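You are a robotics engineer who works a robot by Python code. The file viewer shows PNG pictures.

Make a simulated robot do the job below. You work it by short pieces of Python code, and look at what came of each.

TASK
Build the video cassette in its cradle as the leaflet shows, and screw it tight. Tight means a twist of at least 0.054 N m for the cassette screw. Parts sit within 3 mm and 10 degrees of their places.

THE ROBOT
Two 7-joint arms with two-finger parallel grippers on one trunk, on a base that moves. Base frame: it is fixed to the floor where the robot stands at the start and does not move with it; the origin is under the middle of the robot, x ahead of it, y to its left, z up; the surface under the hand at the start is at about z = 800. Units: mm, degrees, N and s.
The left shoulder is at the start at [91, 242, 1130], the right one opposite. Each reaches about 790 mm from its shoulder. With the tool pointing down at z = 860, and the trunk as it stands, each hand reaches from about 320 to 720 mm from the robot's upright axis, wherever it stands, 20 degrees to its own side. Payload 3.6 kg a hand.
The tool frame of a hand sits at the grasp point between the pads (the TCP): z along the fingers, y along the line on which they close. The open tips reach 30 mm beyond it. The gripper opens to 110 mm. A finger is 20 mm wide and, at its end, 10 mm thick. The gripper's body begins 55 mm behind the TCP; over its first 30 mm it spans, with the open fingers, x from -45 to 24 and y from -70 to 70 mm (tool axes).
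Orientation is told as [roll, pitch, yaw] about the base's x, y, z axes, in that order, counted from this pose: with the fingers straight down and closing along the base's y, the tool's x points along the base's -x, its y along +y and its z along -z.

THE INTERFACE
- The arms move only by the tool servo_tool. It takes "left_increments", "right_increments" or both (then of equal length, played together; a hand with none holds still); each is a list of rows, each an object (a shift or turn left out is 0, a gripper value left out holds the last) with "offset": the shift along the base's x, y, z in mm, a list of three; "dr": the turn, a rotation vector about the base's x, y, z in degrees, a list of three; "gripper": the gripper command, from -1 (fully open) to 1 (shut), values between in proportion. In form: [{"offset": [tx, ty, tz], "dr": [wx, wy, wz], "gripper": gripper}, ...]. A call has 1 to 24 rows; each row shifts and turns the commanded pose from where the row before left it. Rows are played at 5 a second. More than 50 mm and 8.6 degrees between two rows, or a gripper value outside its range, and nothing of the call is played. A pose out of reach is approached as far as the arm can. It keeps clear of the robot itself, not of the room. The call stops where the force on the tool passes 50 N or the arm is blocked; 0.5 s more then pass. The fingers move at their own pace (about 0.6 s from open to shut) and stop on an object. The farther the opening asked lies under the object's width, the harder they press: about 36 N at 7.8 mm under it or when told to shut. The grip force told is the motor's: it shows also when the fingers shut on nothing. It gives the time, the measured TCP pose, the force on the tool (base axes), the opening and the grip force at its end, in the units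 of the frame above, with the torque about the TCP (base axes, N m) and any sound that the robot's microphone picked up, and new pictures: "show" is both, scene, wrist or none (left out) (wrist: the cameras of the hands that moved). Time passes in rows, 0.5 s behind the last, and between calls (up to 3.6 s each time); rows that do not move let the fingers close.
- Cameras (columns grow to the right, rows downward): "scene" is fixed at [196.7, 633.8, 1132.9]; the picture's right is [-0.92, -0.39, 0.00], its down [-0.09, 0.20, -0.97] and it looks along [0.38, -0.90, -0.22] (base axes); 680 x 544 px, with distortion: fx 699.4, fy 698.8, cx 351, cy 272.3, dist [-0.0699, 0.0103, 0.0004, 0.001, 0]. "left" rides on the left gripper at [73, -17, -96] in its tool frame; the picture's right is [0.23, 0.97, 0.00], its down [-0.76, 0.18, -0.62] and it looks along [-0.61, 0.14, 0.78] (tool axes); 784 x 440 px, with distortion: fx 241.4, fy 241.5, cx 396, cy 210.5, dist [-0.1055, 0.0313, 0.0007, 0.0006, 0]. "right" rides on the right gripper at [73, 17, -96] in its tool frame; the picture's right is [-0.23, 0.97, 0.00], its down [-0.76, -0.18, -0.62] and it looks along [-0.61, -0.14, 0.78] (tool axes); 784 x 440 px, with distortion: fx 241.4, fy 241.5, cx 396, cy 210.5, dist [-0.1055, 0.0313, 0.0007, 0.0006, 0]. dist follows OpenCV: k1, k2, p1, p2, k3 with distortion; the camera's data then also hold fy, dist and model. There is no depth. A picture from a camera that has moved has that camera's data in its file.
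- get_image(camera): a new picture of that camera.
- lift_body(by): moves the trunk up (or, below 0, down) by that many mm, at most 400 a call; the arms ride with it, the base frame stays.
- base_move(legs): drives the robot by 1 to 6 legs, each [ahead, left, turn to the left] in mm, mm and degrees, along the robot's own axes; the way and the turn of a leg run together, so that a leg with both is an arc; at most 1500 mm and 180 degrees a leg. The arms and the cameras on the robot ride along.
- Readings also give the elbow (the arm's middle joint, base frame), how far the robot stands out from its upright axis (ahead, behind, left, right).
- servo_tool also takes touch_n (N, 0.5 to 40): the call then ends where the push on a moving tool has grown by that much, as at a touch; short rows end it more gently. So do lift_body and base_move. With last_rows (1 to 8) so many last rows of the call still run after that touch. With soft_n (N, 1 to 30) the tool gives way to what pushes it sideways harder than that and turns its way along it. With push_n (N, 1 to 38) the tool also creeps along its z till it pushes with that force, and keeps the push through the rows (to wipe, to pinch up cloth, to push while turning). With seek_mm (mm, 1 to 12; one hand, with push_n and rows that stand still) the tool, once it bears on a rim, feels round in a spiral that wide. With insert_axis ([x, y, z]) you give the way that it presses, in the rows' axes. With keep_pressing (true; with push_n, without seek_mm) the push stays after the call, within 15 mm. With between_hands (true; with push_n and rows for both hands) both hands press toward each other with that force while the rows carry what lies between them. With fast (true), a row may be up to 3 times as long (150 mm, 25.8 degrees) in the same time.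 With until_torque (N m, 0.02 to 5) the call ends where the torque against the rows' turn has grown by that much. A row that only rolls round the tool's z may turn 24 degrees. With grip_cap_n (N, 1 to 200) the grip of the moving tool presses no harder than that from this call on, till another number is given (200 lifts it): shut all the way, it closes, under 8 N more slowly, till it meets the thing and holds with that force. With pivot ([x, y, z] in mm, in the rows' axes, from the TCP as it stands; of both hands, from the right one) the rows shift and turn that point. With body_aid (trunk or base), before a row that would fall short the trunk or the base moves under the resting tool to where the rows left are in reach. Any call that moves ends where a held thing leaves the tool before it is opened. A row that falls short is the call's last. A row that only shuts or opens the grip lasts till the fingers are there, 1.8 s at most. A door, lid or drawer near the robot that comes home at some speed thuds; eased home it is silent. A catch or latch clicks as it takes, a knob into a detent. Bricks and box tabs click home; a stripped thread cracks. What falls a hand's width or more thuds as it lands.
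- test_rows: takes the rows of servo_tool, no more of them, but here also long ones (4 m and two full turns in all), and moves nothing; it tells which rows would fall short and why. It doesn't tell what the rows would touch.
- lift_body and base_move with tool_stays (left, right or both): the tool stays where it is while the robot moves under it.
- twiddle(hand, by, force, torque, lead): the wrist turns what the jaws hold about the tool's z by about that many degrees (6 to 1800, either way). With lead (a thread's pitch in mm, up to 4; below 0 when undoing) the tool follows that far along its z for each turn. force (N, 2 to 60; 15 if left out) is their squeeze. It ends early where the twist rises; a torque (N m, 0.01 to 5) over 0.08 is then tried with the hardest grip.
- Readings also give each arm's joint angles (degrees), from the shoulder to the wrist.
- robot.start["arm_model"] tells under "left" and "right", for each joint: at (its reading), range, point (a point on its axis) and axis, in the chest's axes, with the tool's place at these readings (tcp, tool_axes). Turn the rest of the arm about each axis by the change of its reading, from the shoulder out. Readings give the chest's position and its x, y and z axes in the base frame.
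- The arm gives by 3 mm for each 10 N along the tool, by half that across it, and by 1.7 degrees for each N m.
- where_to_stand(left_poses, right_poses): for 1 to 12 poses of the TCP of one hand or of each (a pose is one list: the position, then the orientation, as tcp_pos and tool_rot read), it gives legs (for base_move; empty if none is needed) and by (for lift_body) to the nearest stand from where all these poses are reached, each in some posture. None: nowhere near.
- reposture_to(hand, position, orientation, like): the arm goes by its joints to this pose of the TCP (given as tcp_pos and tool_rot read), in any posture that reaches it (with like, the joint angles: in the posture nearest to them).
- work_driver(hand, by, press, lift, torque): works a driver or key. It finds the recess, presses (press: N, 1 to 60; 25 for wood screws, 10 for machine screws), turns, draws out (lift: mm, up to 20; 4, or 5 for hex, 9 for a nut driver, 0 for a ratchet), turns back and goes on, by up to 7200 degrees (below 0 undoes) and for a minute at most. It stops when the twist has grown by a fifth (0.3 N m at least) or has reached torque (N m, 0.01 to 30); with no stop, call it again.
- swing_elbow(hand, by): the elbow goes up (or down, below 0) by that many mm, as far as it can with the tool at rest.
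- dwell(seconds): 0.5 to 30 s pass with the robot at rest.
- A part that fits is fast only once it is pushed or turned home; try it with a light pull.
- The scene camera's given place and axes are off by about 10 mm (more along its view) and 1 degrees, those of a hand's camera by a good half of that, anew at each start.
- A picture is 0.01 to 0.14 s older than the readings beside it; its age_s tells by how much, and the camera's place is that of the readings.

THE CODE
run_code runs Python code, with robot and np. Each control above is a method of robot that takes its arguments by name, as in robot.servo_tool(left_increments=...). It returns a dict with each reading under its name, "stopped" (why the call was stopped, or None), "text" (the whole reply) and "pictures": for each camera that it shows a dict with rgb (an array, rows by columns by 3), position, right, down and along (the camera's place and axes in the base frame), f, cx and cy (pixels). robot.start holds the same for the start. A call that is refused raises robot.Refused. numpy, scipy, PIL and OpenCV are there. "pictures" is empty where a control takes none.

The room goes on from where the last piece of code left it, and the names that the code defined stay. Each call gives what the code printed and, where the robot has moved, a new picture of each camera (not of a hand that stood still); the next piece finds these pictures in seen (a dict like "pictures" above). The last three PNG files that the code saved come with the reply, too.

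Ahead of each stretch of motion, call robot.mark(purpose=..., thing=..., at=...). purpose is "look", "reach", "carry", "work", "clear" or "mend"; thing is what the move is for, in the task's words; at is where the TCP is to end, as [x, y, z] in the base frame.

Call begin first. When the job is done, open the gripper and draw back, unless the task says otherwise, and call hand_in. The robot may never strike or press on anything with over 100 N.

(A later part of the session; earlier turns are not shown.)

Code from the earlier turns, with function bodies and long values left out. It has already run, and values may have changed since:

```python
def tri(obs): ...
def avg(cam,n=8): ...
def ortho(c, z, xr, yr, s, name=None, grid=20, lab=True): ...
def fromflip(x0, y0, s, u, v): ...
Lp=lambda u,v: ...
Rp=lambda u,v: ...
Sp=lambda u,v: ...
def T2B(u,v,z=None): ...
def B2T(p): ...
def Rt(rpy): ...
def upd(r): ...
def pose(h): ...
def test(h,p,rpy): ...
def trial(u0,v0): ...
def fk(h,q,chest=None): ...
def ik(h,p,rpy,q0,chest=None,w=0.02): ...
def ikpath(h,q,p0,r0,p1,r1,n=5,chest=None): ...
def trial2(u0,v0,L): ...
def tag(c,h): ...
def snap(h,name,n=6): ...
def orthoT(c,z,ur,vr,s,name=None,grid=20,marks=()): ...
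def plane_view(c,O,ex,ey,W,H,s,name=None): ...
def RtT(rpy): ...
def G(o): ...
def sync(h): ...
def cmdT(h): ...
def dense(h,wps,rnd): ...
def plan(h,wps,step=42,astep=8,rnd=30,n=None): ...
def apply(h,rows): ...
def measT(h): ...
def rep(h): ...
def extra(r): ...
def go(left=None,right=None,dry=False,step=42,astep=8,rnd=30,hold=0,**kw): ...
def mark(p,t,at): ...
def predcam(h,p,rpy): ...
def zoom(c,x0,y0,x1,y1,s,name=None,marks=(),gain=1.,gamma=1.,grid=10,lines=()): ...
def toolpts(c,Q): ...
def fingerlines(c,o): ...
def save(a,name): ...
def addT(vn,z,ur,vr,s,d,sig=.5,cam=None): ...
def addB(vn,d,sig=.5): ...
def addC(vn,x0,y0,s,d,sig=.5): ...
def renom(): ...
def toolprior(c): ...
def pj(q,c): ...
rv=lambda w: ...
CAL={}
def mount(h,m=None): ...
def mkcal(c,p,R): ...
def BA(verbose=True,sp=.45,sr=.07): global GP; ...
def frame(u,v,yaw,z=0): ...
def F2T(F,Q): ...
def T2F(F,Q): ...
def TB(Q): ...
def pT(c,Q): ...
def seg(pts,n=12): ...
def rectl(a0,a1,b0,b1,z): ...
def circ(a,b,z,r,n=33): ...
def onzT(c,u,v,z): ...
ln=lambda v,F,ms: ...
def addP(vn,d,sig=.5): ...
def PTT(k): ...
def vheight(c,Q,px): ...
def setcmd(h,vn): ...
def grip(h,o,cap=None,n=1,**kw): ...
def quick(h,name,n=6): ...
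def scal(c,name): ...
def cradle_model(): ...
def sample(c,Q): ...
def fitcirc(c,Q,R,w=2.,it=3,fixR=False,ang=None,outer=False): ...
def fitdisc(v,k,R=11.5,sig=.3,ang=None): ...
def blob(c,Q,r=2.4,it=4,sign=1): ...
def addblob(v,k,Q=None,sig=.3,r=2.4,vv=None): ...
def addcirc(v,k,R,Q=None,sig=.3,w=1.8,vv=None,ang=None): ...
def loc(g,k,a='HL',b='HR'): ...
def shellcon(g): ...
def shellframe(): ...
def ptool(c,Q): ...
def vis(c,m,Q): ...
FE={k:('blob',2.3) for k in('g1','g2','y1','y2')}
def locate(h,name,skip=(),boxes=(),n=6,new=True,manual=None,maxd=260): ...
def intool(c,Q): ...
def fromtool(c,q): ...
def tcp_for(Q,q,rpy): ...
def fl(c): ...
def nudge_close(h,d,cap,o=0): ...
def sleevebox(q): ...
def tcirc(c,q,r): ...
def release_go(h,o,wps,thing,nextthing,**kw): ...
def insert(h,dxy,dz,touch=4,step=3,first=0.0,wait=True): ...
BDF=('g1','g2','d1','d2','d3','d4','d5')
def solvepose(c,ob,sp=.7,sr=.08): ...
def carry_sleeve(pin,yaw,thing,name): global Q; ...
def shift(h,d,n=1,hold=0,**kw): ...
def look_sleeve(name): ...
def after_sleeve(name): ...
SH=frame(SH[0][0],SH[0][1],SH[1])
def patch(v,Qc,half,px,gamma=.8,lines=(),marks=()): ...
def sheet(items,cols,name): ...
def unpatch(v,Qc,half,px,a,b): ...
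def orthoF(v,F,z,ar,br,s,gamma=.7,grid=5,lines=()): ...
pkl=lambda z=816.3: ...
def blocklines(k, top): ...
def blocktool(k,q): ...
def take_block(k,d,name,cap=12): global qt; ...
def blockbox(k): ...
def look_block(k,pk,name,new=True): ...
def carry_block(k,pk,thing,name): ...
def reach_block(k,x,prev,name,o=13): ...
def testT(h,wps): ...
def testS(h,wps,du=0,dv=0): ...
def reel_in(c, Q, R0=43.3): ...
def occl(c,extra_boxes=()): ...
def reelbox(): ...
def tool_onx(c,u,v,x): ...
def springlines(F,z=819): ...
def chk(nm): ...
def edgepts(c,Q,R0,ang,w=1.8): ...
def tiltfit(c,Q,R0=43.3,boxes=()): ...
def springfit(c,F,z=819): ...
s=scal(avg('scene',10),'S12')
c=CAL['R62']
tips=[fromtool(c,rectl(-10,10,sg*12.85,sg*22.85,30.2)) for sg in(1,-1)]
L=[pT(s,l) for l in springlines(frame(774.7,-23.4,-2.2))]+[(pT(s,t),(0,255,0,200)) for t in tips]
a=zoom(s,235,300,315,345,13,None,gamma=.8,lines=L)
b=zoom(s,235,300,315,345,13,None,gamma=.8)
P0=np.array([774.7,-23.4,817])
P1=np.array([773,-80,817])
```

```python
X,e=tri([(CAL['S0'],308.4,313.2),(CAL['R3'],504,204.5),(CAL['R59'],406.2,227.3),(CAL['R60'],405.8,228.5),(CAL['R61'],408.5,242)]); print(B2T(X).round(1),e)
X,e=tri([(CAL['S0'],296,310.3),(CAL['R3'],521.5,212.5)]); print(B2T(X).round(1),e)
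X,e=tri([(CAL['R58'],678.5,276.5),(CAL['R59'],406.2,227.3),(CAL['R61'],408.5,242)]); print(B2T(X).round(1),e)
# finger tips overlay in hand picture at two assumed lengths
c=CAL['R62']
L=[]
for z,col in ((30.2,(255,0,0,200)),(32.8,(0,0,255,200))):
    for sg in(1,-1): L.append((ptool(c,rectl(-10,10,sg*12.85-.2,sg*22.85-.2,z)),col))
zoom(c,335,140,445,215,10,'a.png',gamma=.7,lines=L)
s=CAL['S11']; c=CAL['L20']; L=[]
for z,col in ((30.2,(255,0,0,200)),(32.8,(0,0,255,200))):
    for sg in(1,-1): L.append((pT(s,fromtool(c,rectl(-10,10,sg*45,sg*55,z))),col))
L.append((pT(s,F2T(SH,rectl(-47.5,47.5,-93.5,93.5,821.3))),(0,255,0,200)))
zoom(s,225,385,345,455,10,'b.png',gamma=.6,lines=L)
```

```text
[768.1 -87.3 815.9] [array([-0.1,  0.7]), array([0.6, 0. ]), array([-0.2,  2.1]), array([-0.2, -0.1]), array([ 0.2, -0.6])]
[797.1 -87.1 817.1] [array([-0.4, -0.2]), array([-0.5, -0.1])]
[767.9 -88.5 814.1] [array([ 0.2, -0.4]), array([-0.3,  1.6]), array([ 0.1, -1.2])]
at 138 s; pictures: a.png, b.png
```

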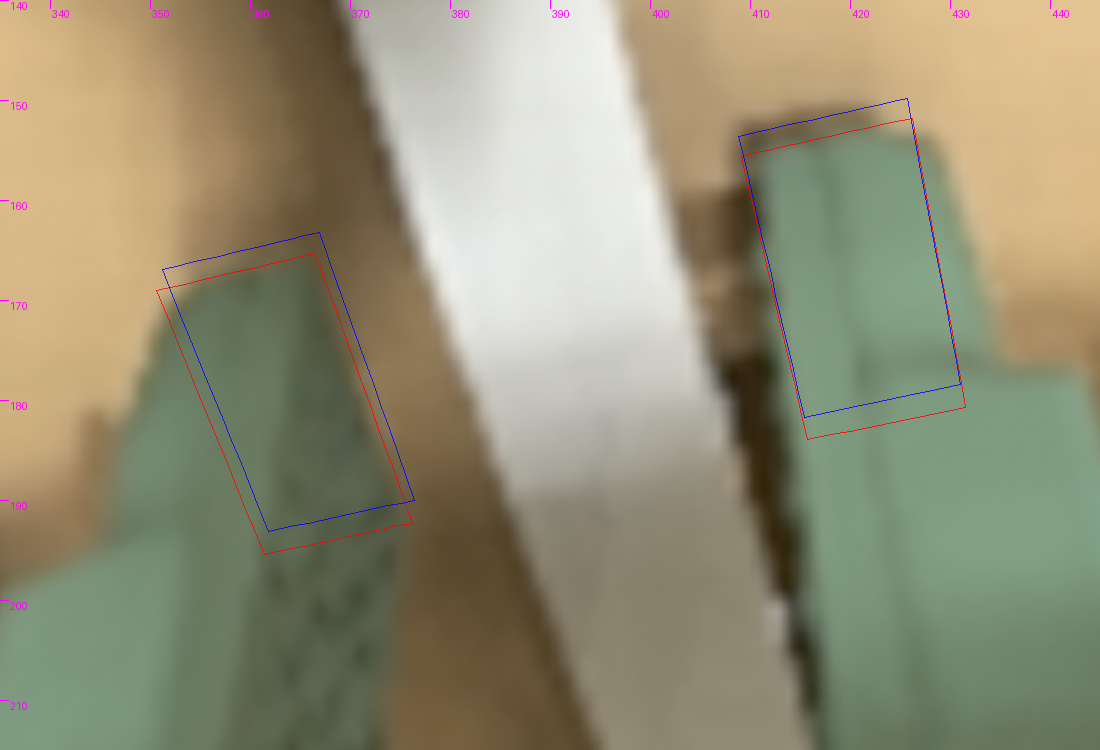

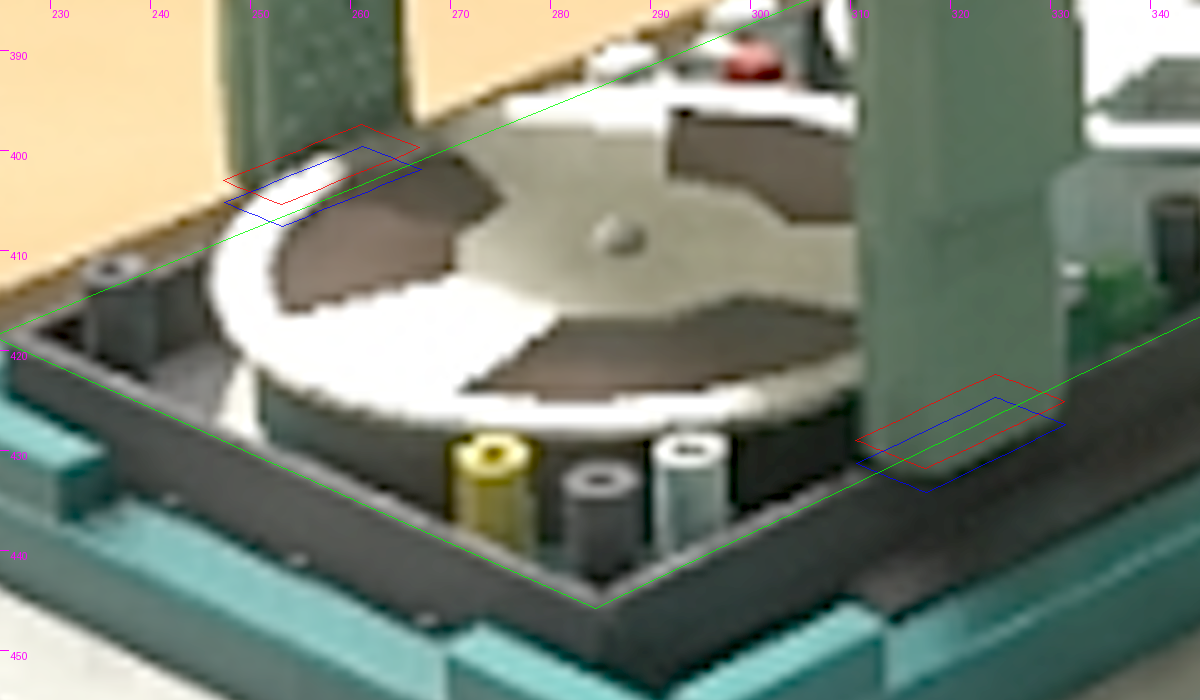

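```python
setcmd('right','R62')
mark('reach','leaf spring',(774.6,-23.3,851))
r=grip('right',0,cap=12)
c=quick('right','R63'); A,B=springfit(c,frame(774.8,-23.2,-2.3))
s=scal(avg('scene',10),'S13')
a=zoom(s,235,300,315,345,10,None,gamma=.8)
zoom(c,290,50,500,270,4,'a.png',gamma=.8); save(a,'b.png')
```

```text
>> right joints allow a turn about the tool's z of: [260.0, -100.0]
right meas [773.6 -22.8 851.4] [ -0.3  -0.1 -92.4] cmd [774.1 -23.3 851. ] [ -0.1  -0.1 -92.8] F [-0.4  1.   0.5] open 13.6 grip 9.8 q [92.5, 15.4, -91.3, 55.7, -125.4, 99.1, -77.1]
hole [775.84  21.26 819.  ] 3.69 0.08 1.0 tool [44.8  -0.07 31.75]
hole [772.02 -68.14 819.  ] 3.81 0.24 0.9 tool [-44.68  -0.16  31.86]
dist 89.48 centre [773.93 -23.44 819.  ] scaled [773.8  -23.86 818.25] yaw -2.44 tool [-0.37 -0.23 32.56]
at 139 s; pictures: scene, right, a.png, b.png
```

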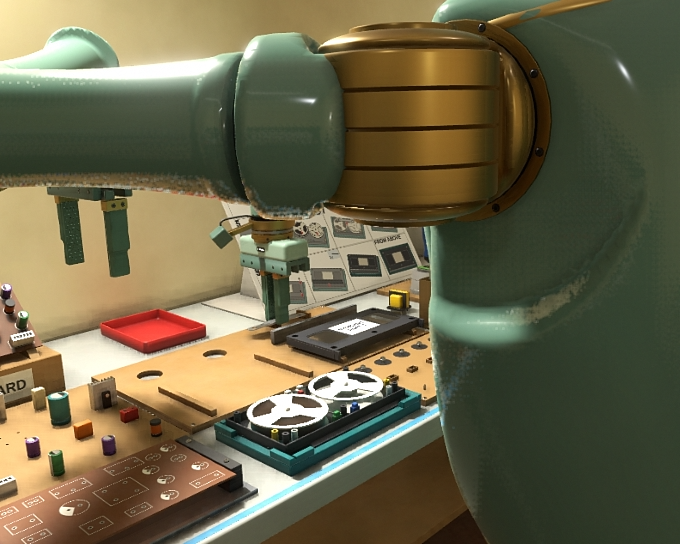

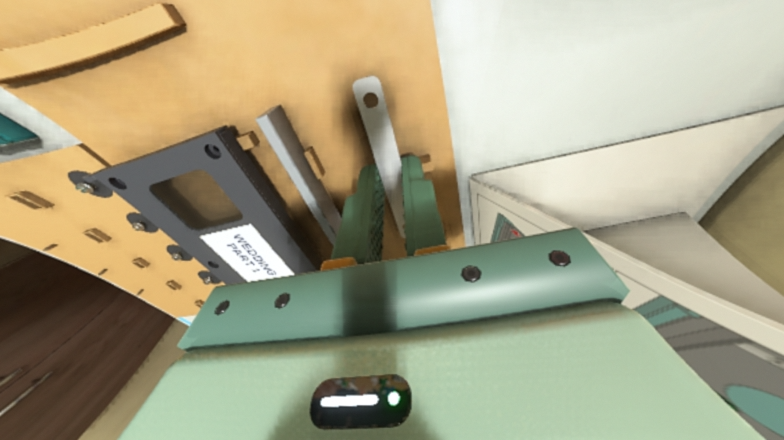

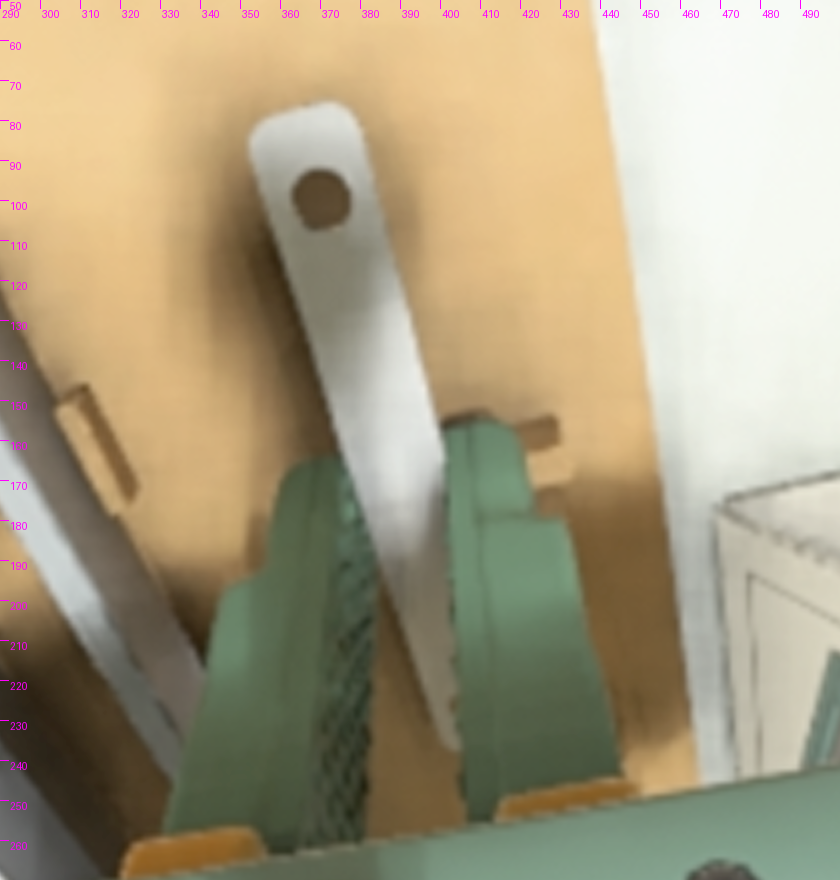

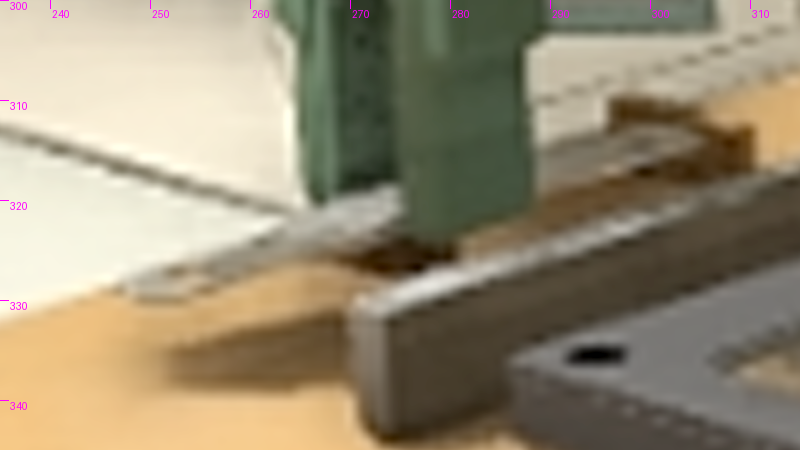

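```python
setcmd('right','R63')
qs=np.array([-0.2,-0.15,31.75])
mark('carry','leaf spring',(502.6,164,862))
go(right=[((773.5,-23,895),None,None),((502.6,164.0,900),(0,0,-91),None),((502.6,164.0,869),(0,0,-91),None)],step=36)
spbox=lambda:[((-57,57),(-7.5,7.5),(28,33))]
c=locate('right','R64',skip=BDF,boxes=spbox())
def spl(c): return [ptool(c,l) for l in(rectl(qs[0]-56,qs[0]+56,qs[1]-7,qs[1]+7,qs[2]),circ(qs[0]+45,qs[1],qs[2],3.75))]
zoom(c,290,30,500,270,4,'a.png',gamma=.8,lines=spl(c),marks=pT(c,[F2T(SH,(0,45,830.2))]))
```

```text
>> right joints allow a turn about the tool's z of: [210.0, -170.0]
right meas [502.2 164.7 867.3] [  0.1   0.  -91. ] cmd [502.6 164.  869. ] [  0.   0. -91.] F [ 0.4 -0.6  0.4] open 13.6 grip 10.0 q [88.6, 3.7, -92.4, 106.6, -139.0, 110.4, -21.6]
R64 pose [503.45 164.15 867.37] [ 1.6e-01  2.0e-02 -9.1e+01] vs reading [ 0.63 -0.24 -0.5 ] sd [0.21 0.14 0.34] vs cmd [ 0.85  0.15 -1.63]
    {'BFL': [0.2, 0.0], 'BC': [-0.0, -0.1], 'HL': [-2.6, -0.3]}
at 142 s; pictures: scene, right, a.png
```

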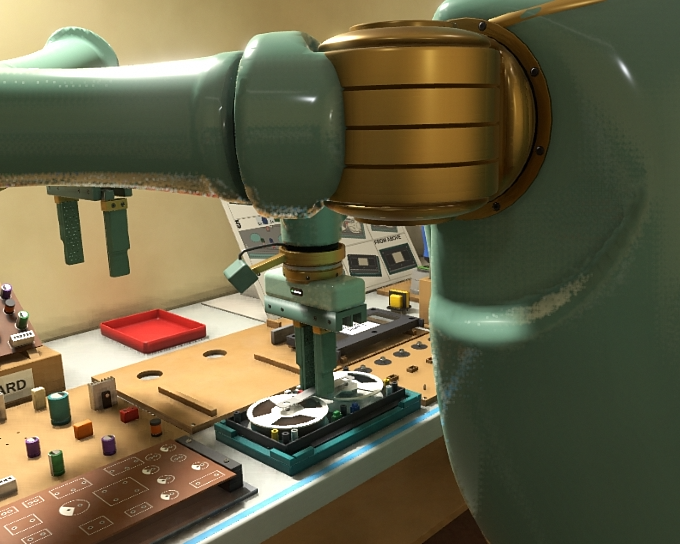

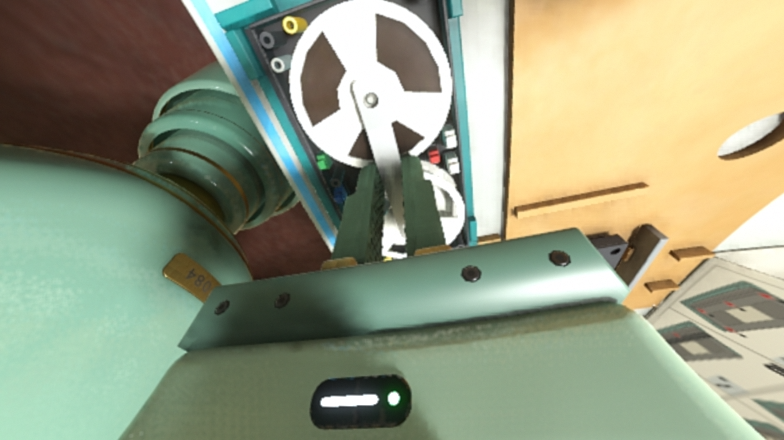

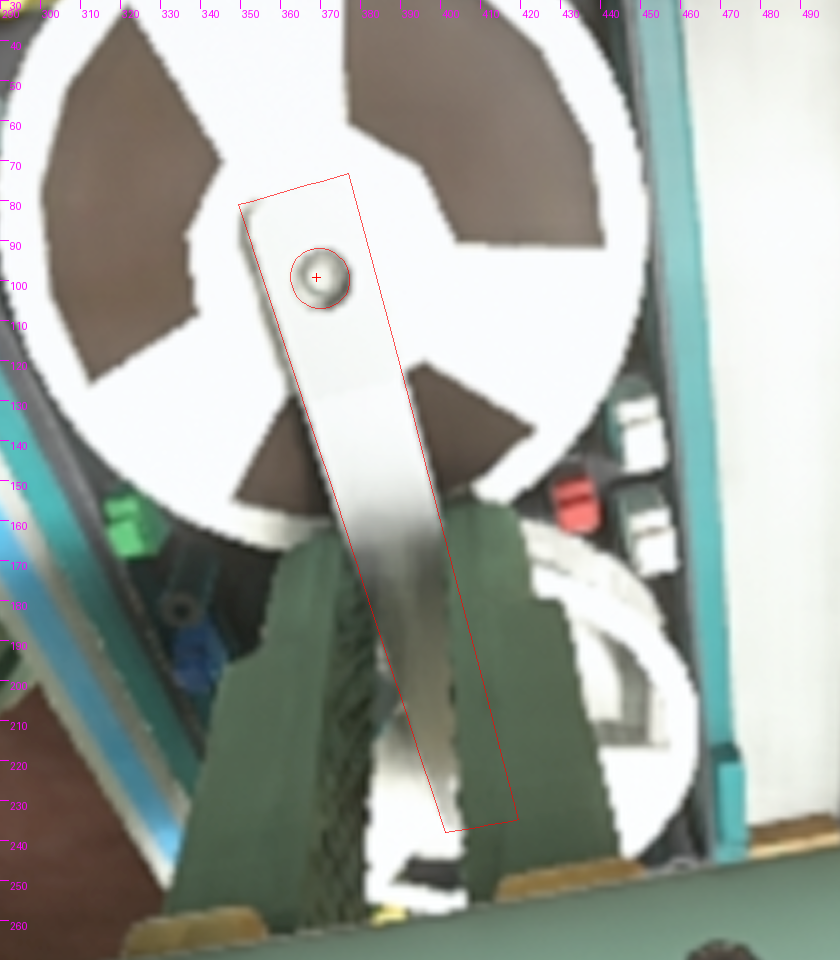

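```python
FE.pop('HL',None)
c=locate('right','R64',skip=BDF,boxes=spbox(),new=False)
pipL=onzT(c,369.9,98.9,829.8); print('pip',pipL.round(2))
hN=fromtool(c,qs+[45,0,0]); hF=fromtool(c,qs+[-45,0,0]); print(hN.round(2),hF.round(2))
d=((pipL-hN)+(np.array([501.6,117.3,828])-hF))[:2]/2; print(d)
mark('carry','leaf spring',(502.7,163,861))
r=insert('right',d*.8,7.5,touch=2,step=1.5,first=2)
c=locate('right','R65',skip=BDF,boxes=spbox())
hN=fromtool(c,qs+[45,0,0]); hF=fromtool(c,qs+[-45,0,0]); print(hN.round(2),hF.round(2))
zoom(c,290,30,500,270,4,'a.png',gamma=1.6,lines=spl(c),marks=pT(c,[pipL]))
s=scal(avg('scene',10),'S14'); zoom(s,260,365,380,430,9,'b.png',gamma=1.2)
```

```text
R64 pose [503.52 164.14 867.44] [ 1.600e-01  3.000e-02 -9.101e+01] vs reading [ 0.7  -0.25 -0.43] sd [0.22 0.14 0.34] vs cmd [ 0.07 -0.01  0.08]
    {'BFL': [0.2, 0.0], 'BC': [-0.1, -0.1]}
pip [503.43 208.12 829.8 ]
[504.25 208.95 835.71] [502.67 118.96 835.67]
[-0.94366748 -1.24459184]
  >> right joints allow a turn about the tool's z of: [210.0, -170.0]
right meas [501.4 164.  861.3] [  0.1   0.  -91. ] cmd [502.8 163.1 859.9] [  0.2   0.  -91. ] F [-0.2 -0.2 -0.4] open 13.6 grip 10.0 q [88.0, 3.8, -92.9, 106.7, -139.4, 109.8, -21.3]
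R65 pose [502.56 163.29 861.48] [ 1.400e-01  9.000e-02 -9.094e+01] vs reading [ 0.87 -0.85 -0.12] sd [0.21 0.13 0.33] vs cmd [-0.2   0.15  1.54]
    {'BFL': [0.0, 0.0], 'BC': [0.2, -0.0]}
[503.22 208.14 829.8 ] [501.75 118.15 829.66]
at 143 s; pictures: scene, right, a.png, b.png
```

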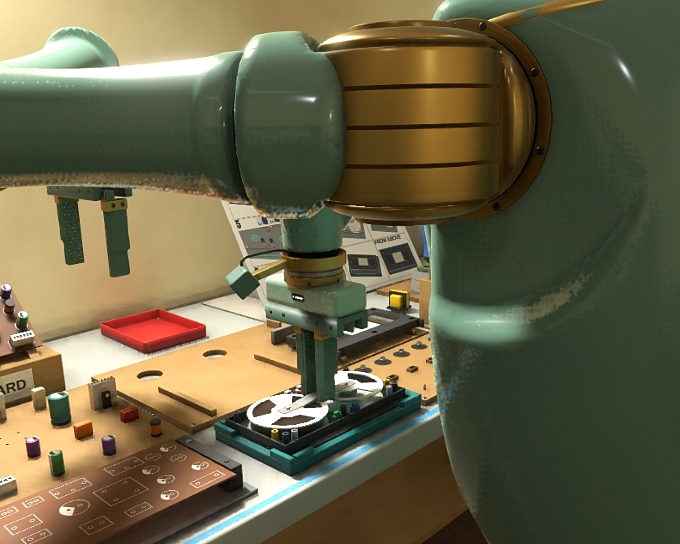

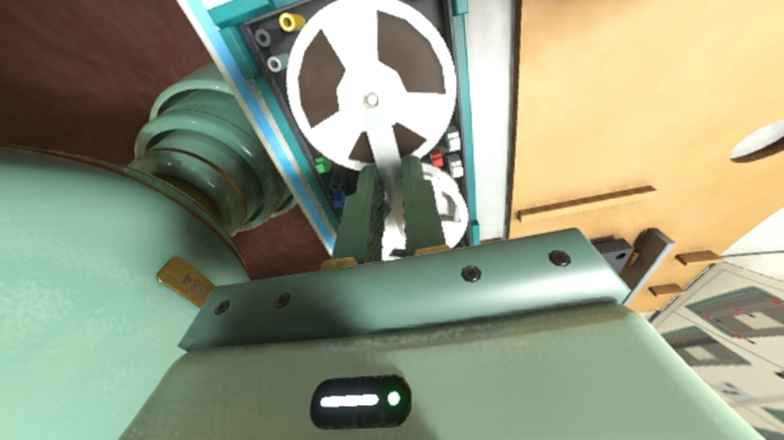

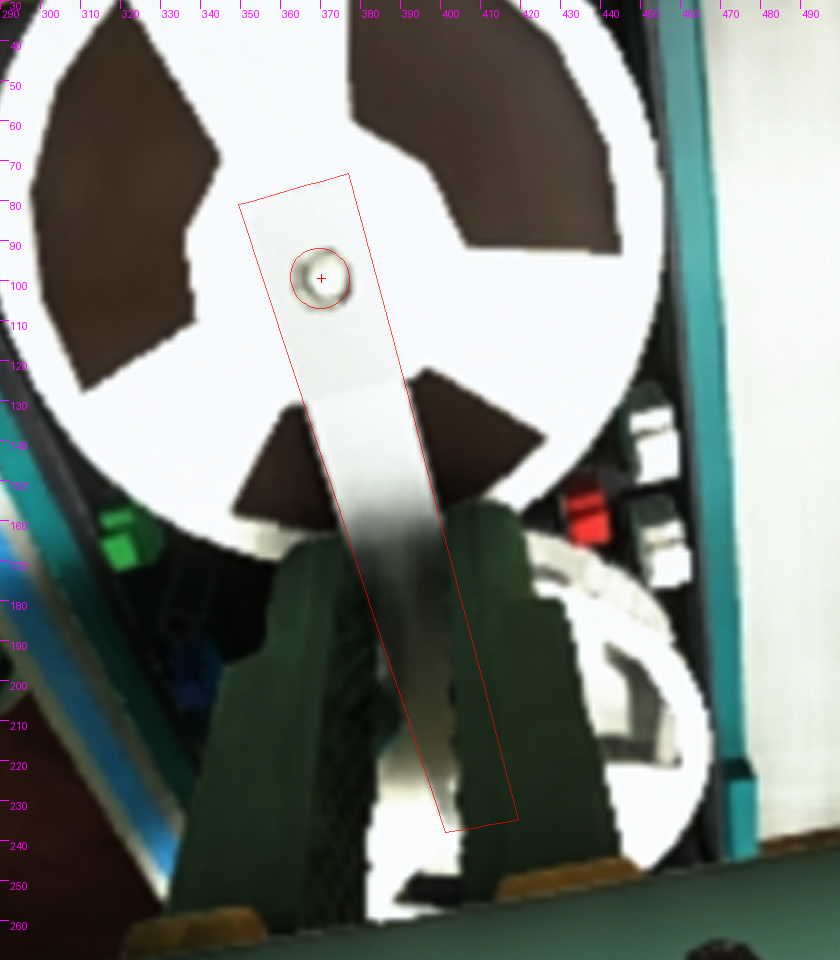

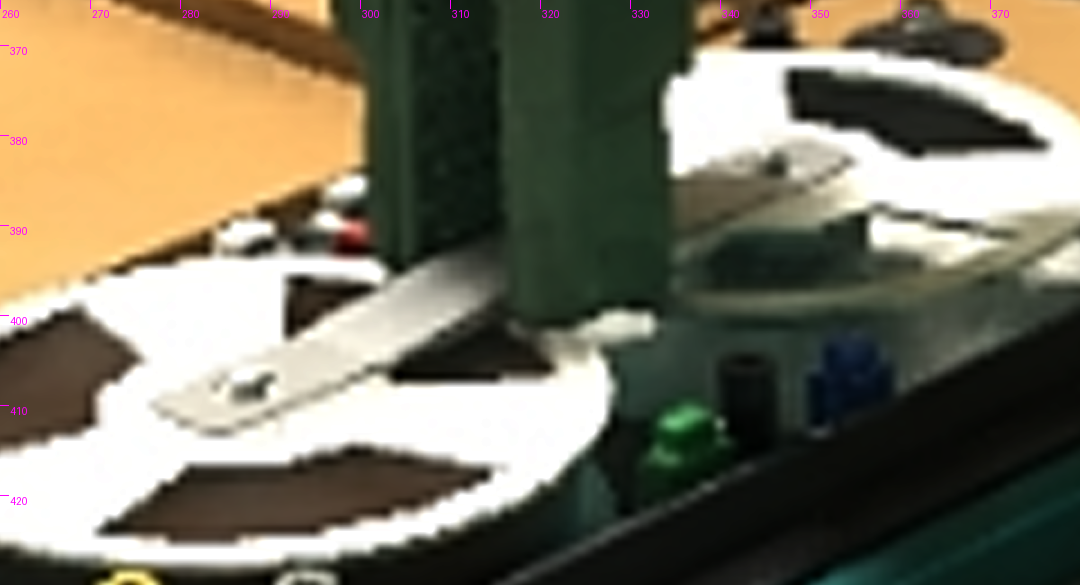

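```python
def fitframe(local,world):
    A=np.array(local)[:,:2]; B=np.array(world)[:,:2]; a=A-A.mean(0); b=B-B.mean(0)
    th=np.arctan2((a[:,0]*b[:,1]-a[:,1]*b[:,0]).sum(),(a*b).sum()); R=np.array([[np.cos(th),-np.sin(th)],[np.sin(th),np.cos(th)]])
    t=B.mean(0)-R@A.mean(0); return frame(t[0],t[1],np.degrees(th)),(A@R.T+t-B).round(2)
HOL={'BL':(37.7,84.4),'BR':(37.7,-84.4),'FL':(-39.25,84.4),'FR':(-39.25,-84.4),'C':(-37.9,0)}
LD,e=fitframe(list(HOL.values()),[PTT('l'+k) for k in HOL]); print(LD,e)
good=[]
for v,c in CAL.items():
    if v[0]=='S': continue
    m=occl(c); Q=F2T(LD,[[a,b,826.4] for a in(-45,0,45) for b in(-90,-45,0,45,90)])
    good.append((v,int(vis(c,m,Q).sum()),int(np.linalg.norm(B2T(c['position'])-[643,-58,826])),B2T(c['position']).round().tolist()))
print([g for g in good if g[1]>=9])
```

```text
(array([643.65918652, -58.50033831,   0.        ]), np.float64(-1.1089025186221173)) [[ 0.18 -0.05]
 [-0.03  0.38]
 [ 0.04 -0.11]
 [-0.04 -0.16]
 [-0.14 -0.06]]
[('L0', 13, 584, [294.0, 160.0, 1241.0]), ('L1', 12, 516, [435.0, 170.0, 1240.0]), ('R0', 15, 494, [321.0, -120.0, 1196.0]), ('R1', 13, 460, [373.0, -105.0, 1196.0]), ('R3', 14, 258, [557.0, 18.0, 1058.0]), ('R13', 9, 258, [474.0, 99.0, 943.0]), ('R14', 9, 257, [475.0, 97.0, 945.0]), ('R19', 10, 243, [471.0, 69.0, 944.0]), ('R20', 10, 242, [472.0, 68.0, 945.0]), ('R24', 10, 184, [523.0, 16.0, 946.0]), ('R25', 10, 184, [524.0, 17.0, 944.0]), ('R32', 9, 226, [525.0, 94.0, 946.0]), ('R36', 10, 209, [526.0, 69.0, 944.0]), ('R37', 10, 208, [526.0, 68.0, 945.0]), ('R60', 9, 234, [800.0, 48.0, 964.0]), ('R61', 9, 223, [797.0, 49.0, 947.0]), ('R62', 9, 223, [797.0, 49.0, 948.0]), ('R63', 9, 223, [797.0, 49.0, 948.0])]
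at 143 s; pictures: none, as the robot has not moved
```

```python
LL=[rectl(-47.5,47.5,-93.5,93.5,826.4)]+[circ(a,b,826.4,3.5) for a,b in HOL.values()]
a=orthoF('R3',LD,826.4,(-70,105),(-115,115),5,grid=10,lines=LL); save(a,'a.png')
c=CAL['R61']; zoom(c,60,90,350,300,4.5,'b.png',gamma=.6,lines=[pT(c,F2T(LD,l)) for l in LL])
c=CAL['S0']; zoom(c,262,290,440,375,8,'c.png',gamma=.6,lines=[pT(c,F2T(LD,l)) for l in LL])
```

```text
at 143 s; pictures: a.png, b.png, c.png
```

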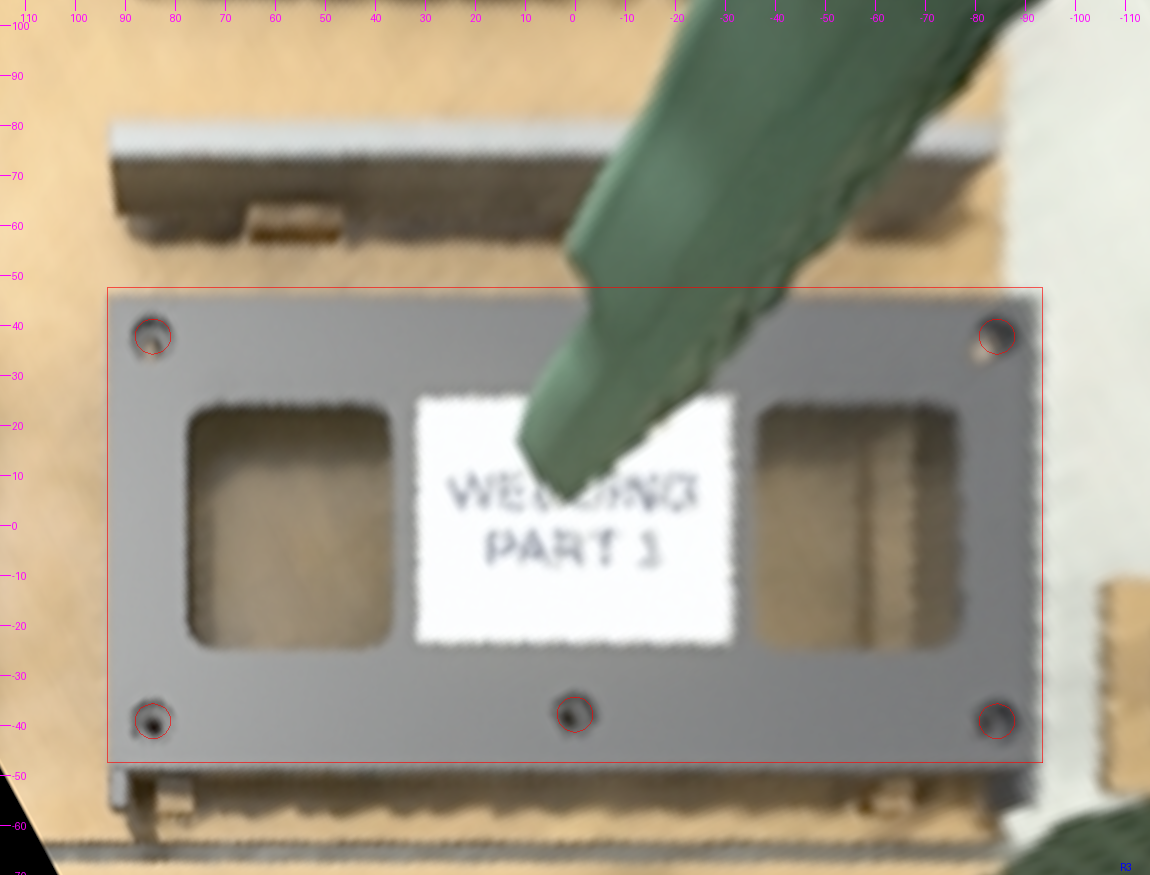

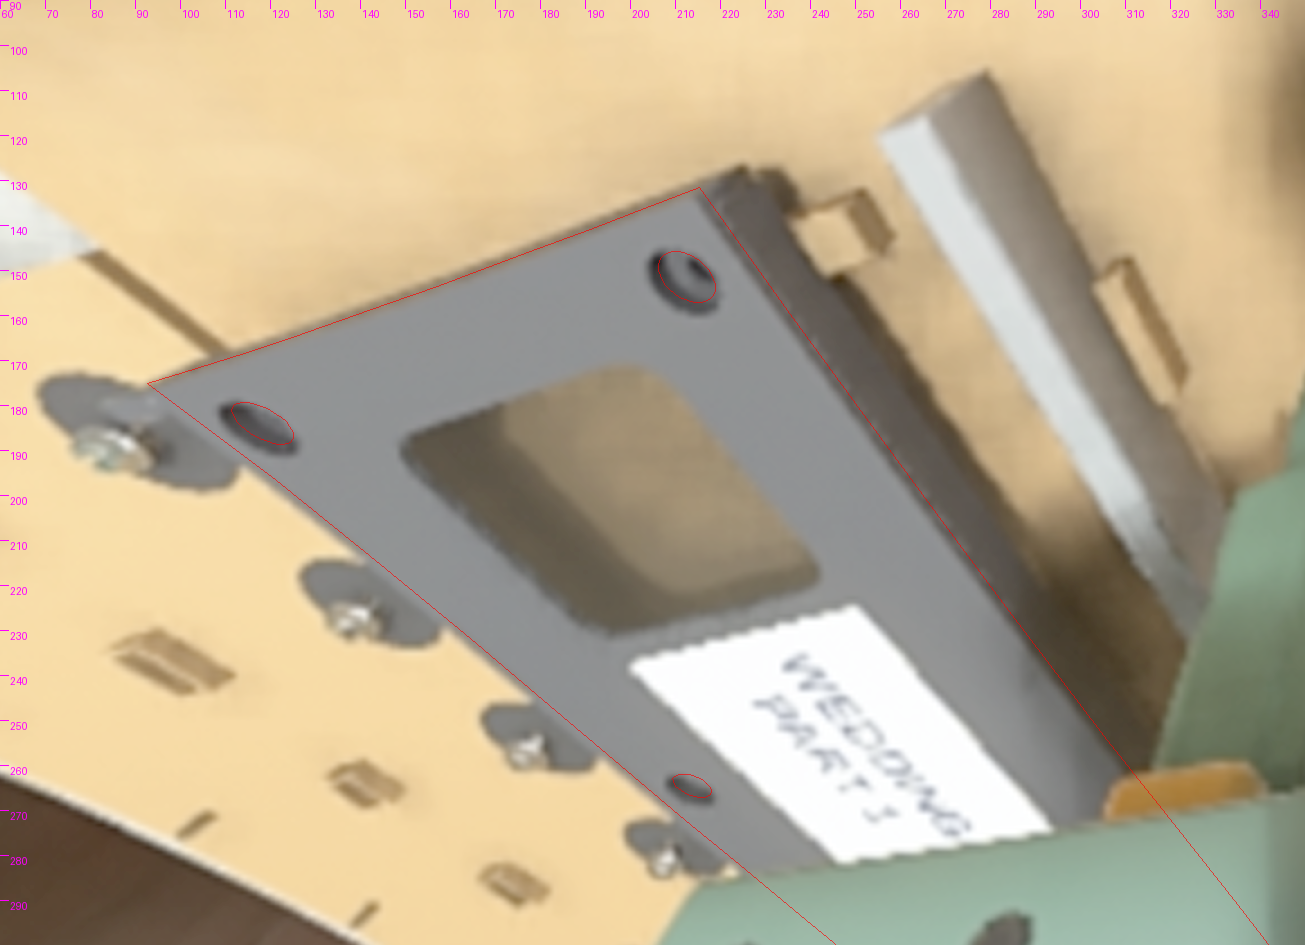

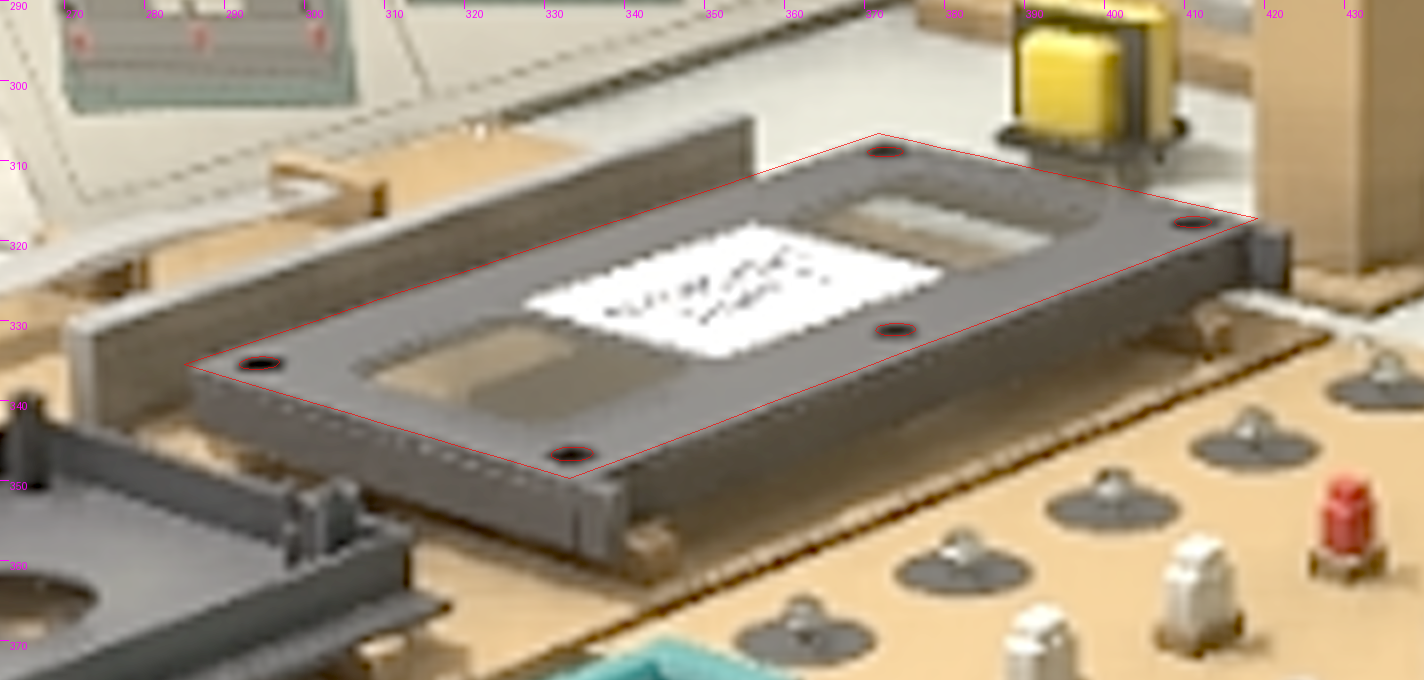

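```python
mark('clear','leaf spring',(503,163.5,885))
r=grip('right',22,cap=200)
go(right=[((502.6,163.3,870),None,22),((503,163.5,886),(0,0,-91),106)],step=14)
c=locate('right','R66',skip=BDF)
zoom(c,240,0,520,280,4,'a.png',gamma=1.0,lines=[pT(c,F2T(SH,rectl(-47.5,47.5,-93.5,93.5,821.8)))])
s=scal(avg('scene',10),'S15'); zoom(s,210,355,430,480,6,'b.png',gamma=1.)
```

```text
>> right joints allow a turn about the tool's z of: [210.0, -170.0]
right meas [502.  163.2 862.1] [  0.   0. -91.] cmd [502.6 163.3 861.5] [  0.1   0.1 -90.9] F [-0.4  0.5  0.4] open 21.4 grip 0.0 q [87.9, 3.8, -92.9, 106.5, -139.4, 109.7, -21.4]
  >> right joints allow a turn about the tool's z of: [210.0, -160.0]
right meas [502.7 163.1 886.2] [  0.    0.1 -91. ] cmd [503.  163.5 886. ] [  0.   0. -91.] F [-0.2  0.3 -0.8] open 106.3 grip 0.0 q [90.8, 3.8, -90.9, 107.6, -137.1, 111.7, -21.7]
R66 pose [503.23 163.3  885.97] [ 5.000e-02  1.500e-01 -9.097e+01] vs reading [ 0.47 -0.57 -0.53] sd [0.18 0.16 0.26] vs cmd [ 0.23 -0.2  -0.03]
    {'BBR': [-0.1, -0.0], 'BFL': [0.2, 0.1], 'BFR': [0.2, -0.2], 'BC': [-0.2, -0.0]}
at 145 s; pictures: scene, right, a.png, b.png
```

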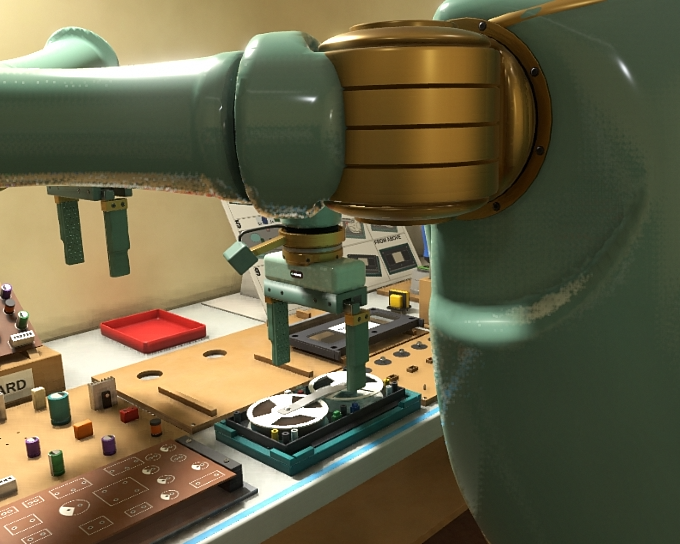

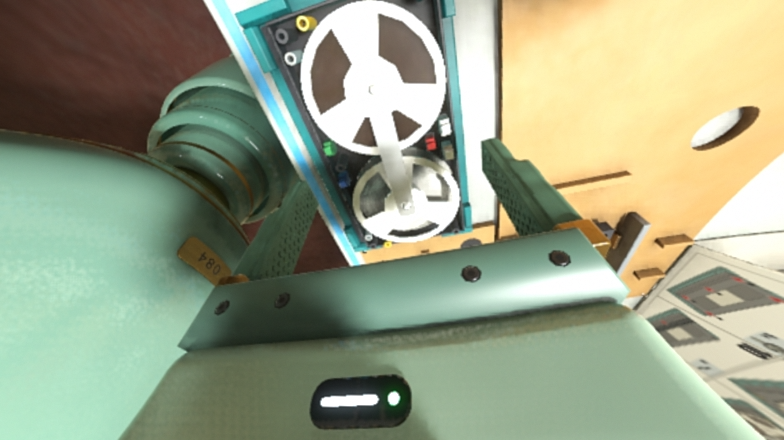

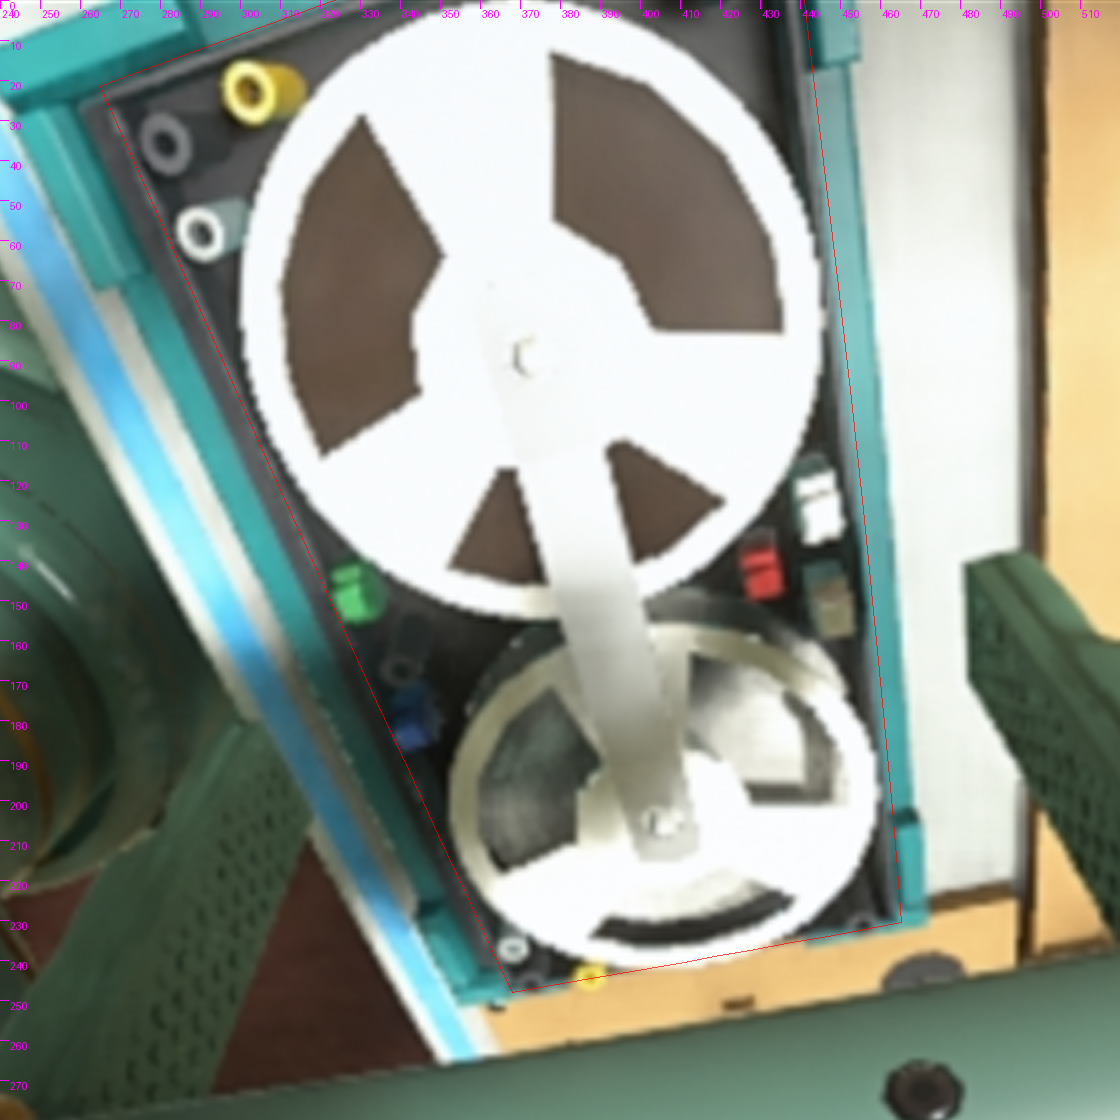

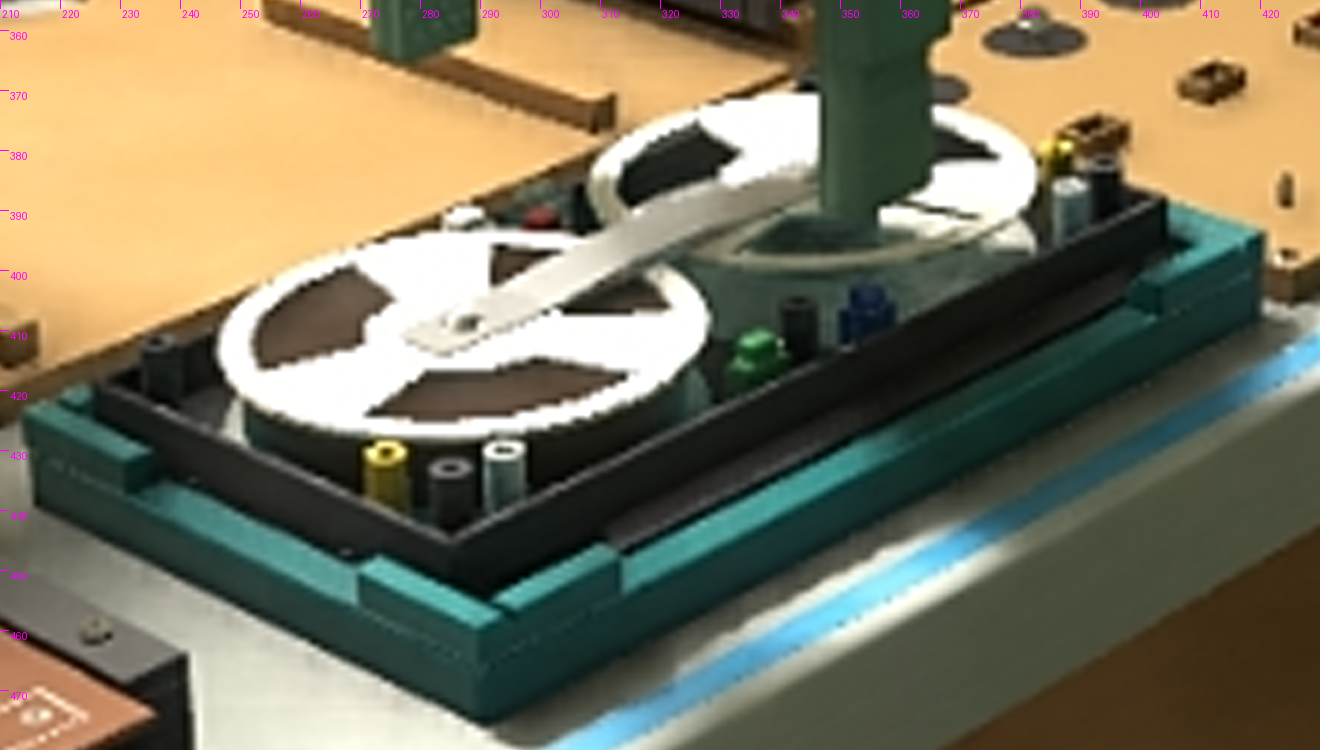

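```python
Pl=F2T(LD,(-0.9,0,848.7)); mark('reach','top shell',Pl)
go(right=[((Pl[0],Pl[1],888),(0,0,-91.1),106),((Pl[0],Pl[1],861),(0,0,-91.1),106)],step=36,rnd=25)
c=quick('right','R67'); print(B2T(c['P']))
zoom(c,200,0,560,280,3.5,'a.png',gamma=.7,lines=[pT(c,F2T(LD,l)) for l in LL])
```

```text
>> right joints allow a turn about the tool's z of: [250.0, -120.0]
right meas [642.9 -58.2 859.8] [  0.1  -0.1 -91.3] cmd [642.8 -58.5 861. ] [  0.    0.  -91.1] F [0.3 0.2 0.6] open 106.3 grip 0.0 q [92.6, 38.7, -93.2, 102.9, -129.7, 100.1, -54.5]
[643.31131656 -58.57700018 859.72174798]
at 147 s; pictures: scene, right, a.png
```

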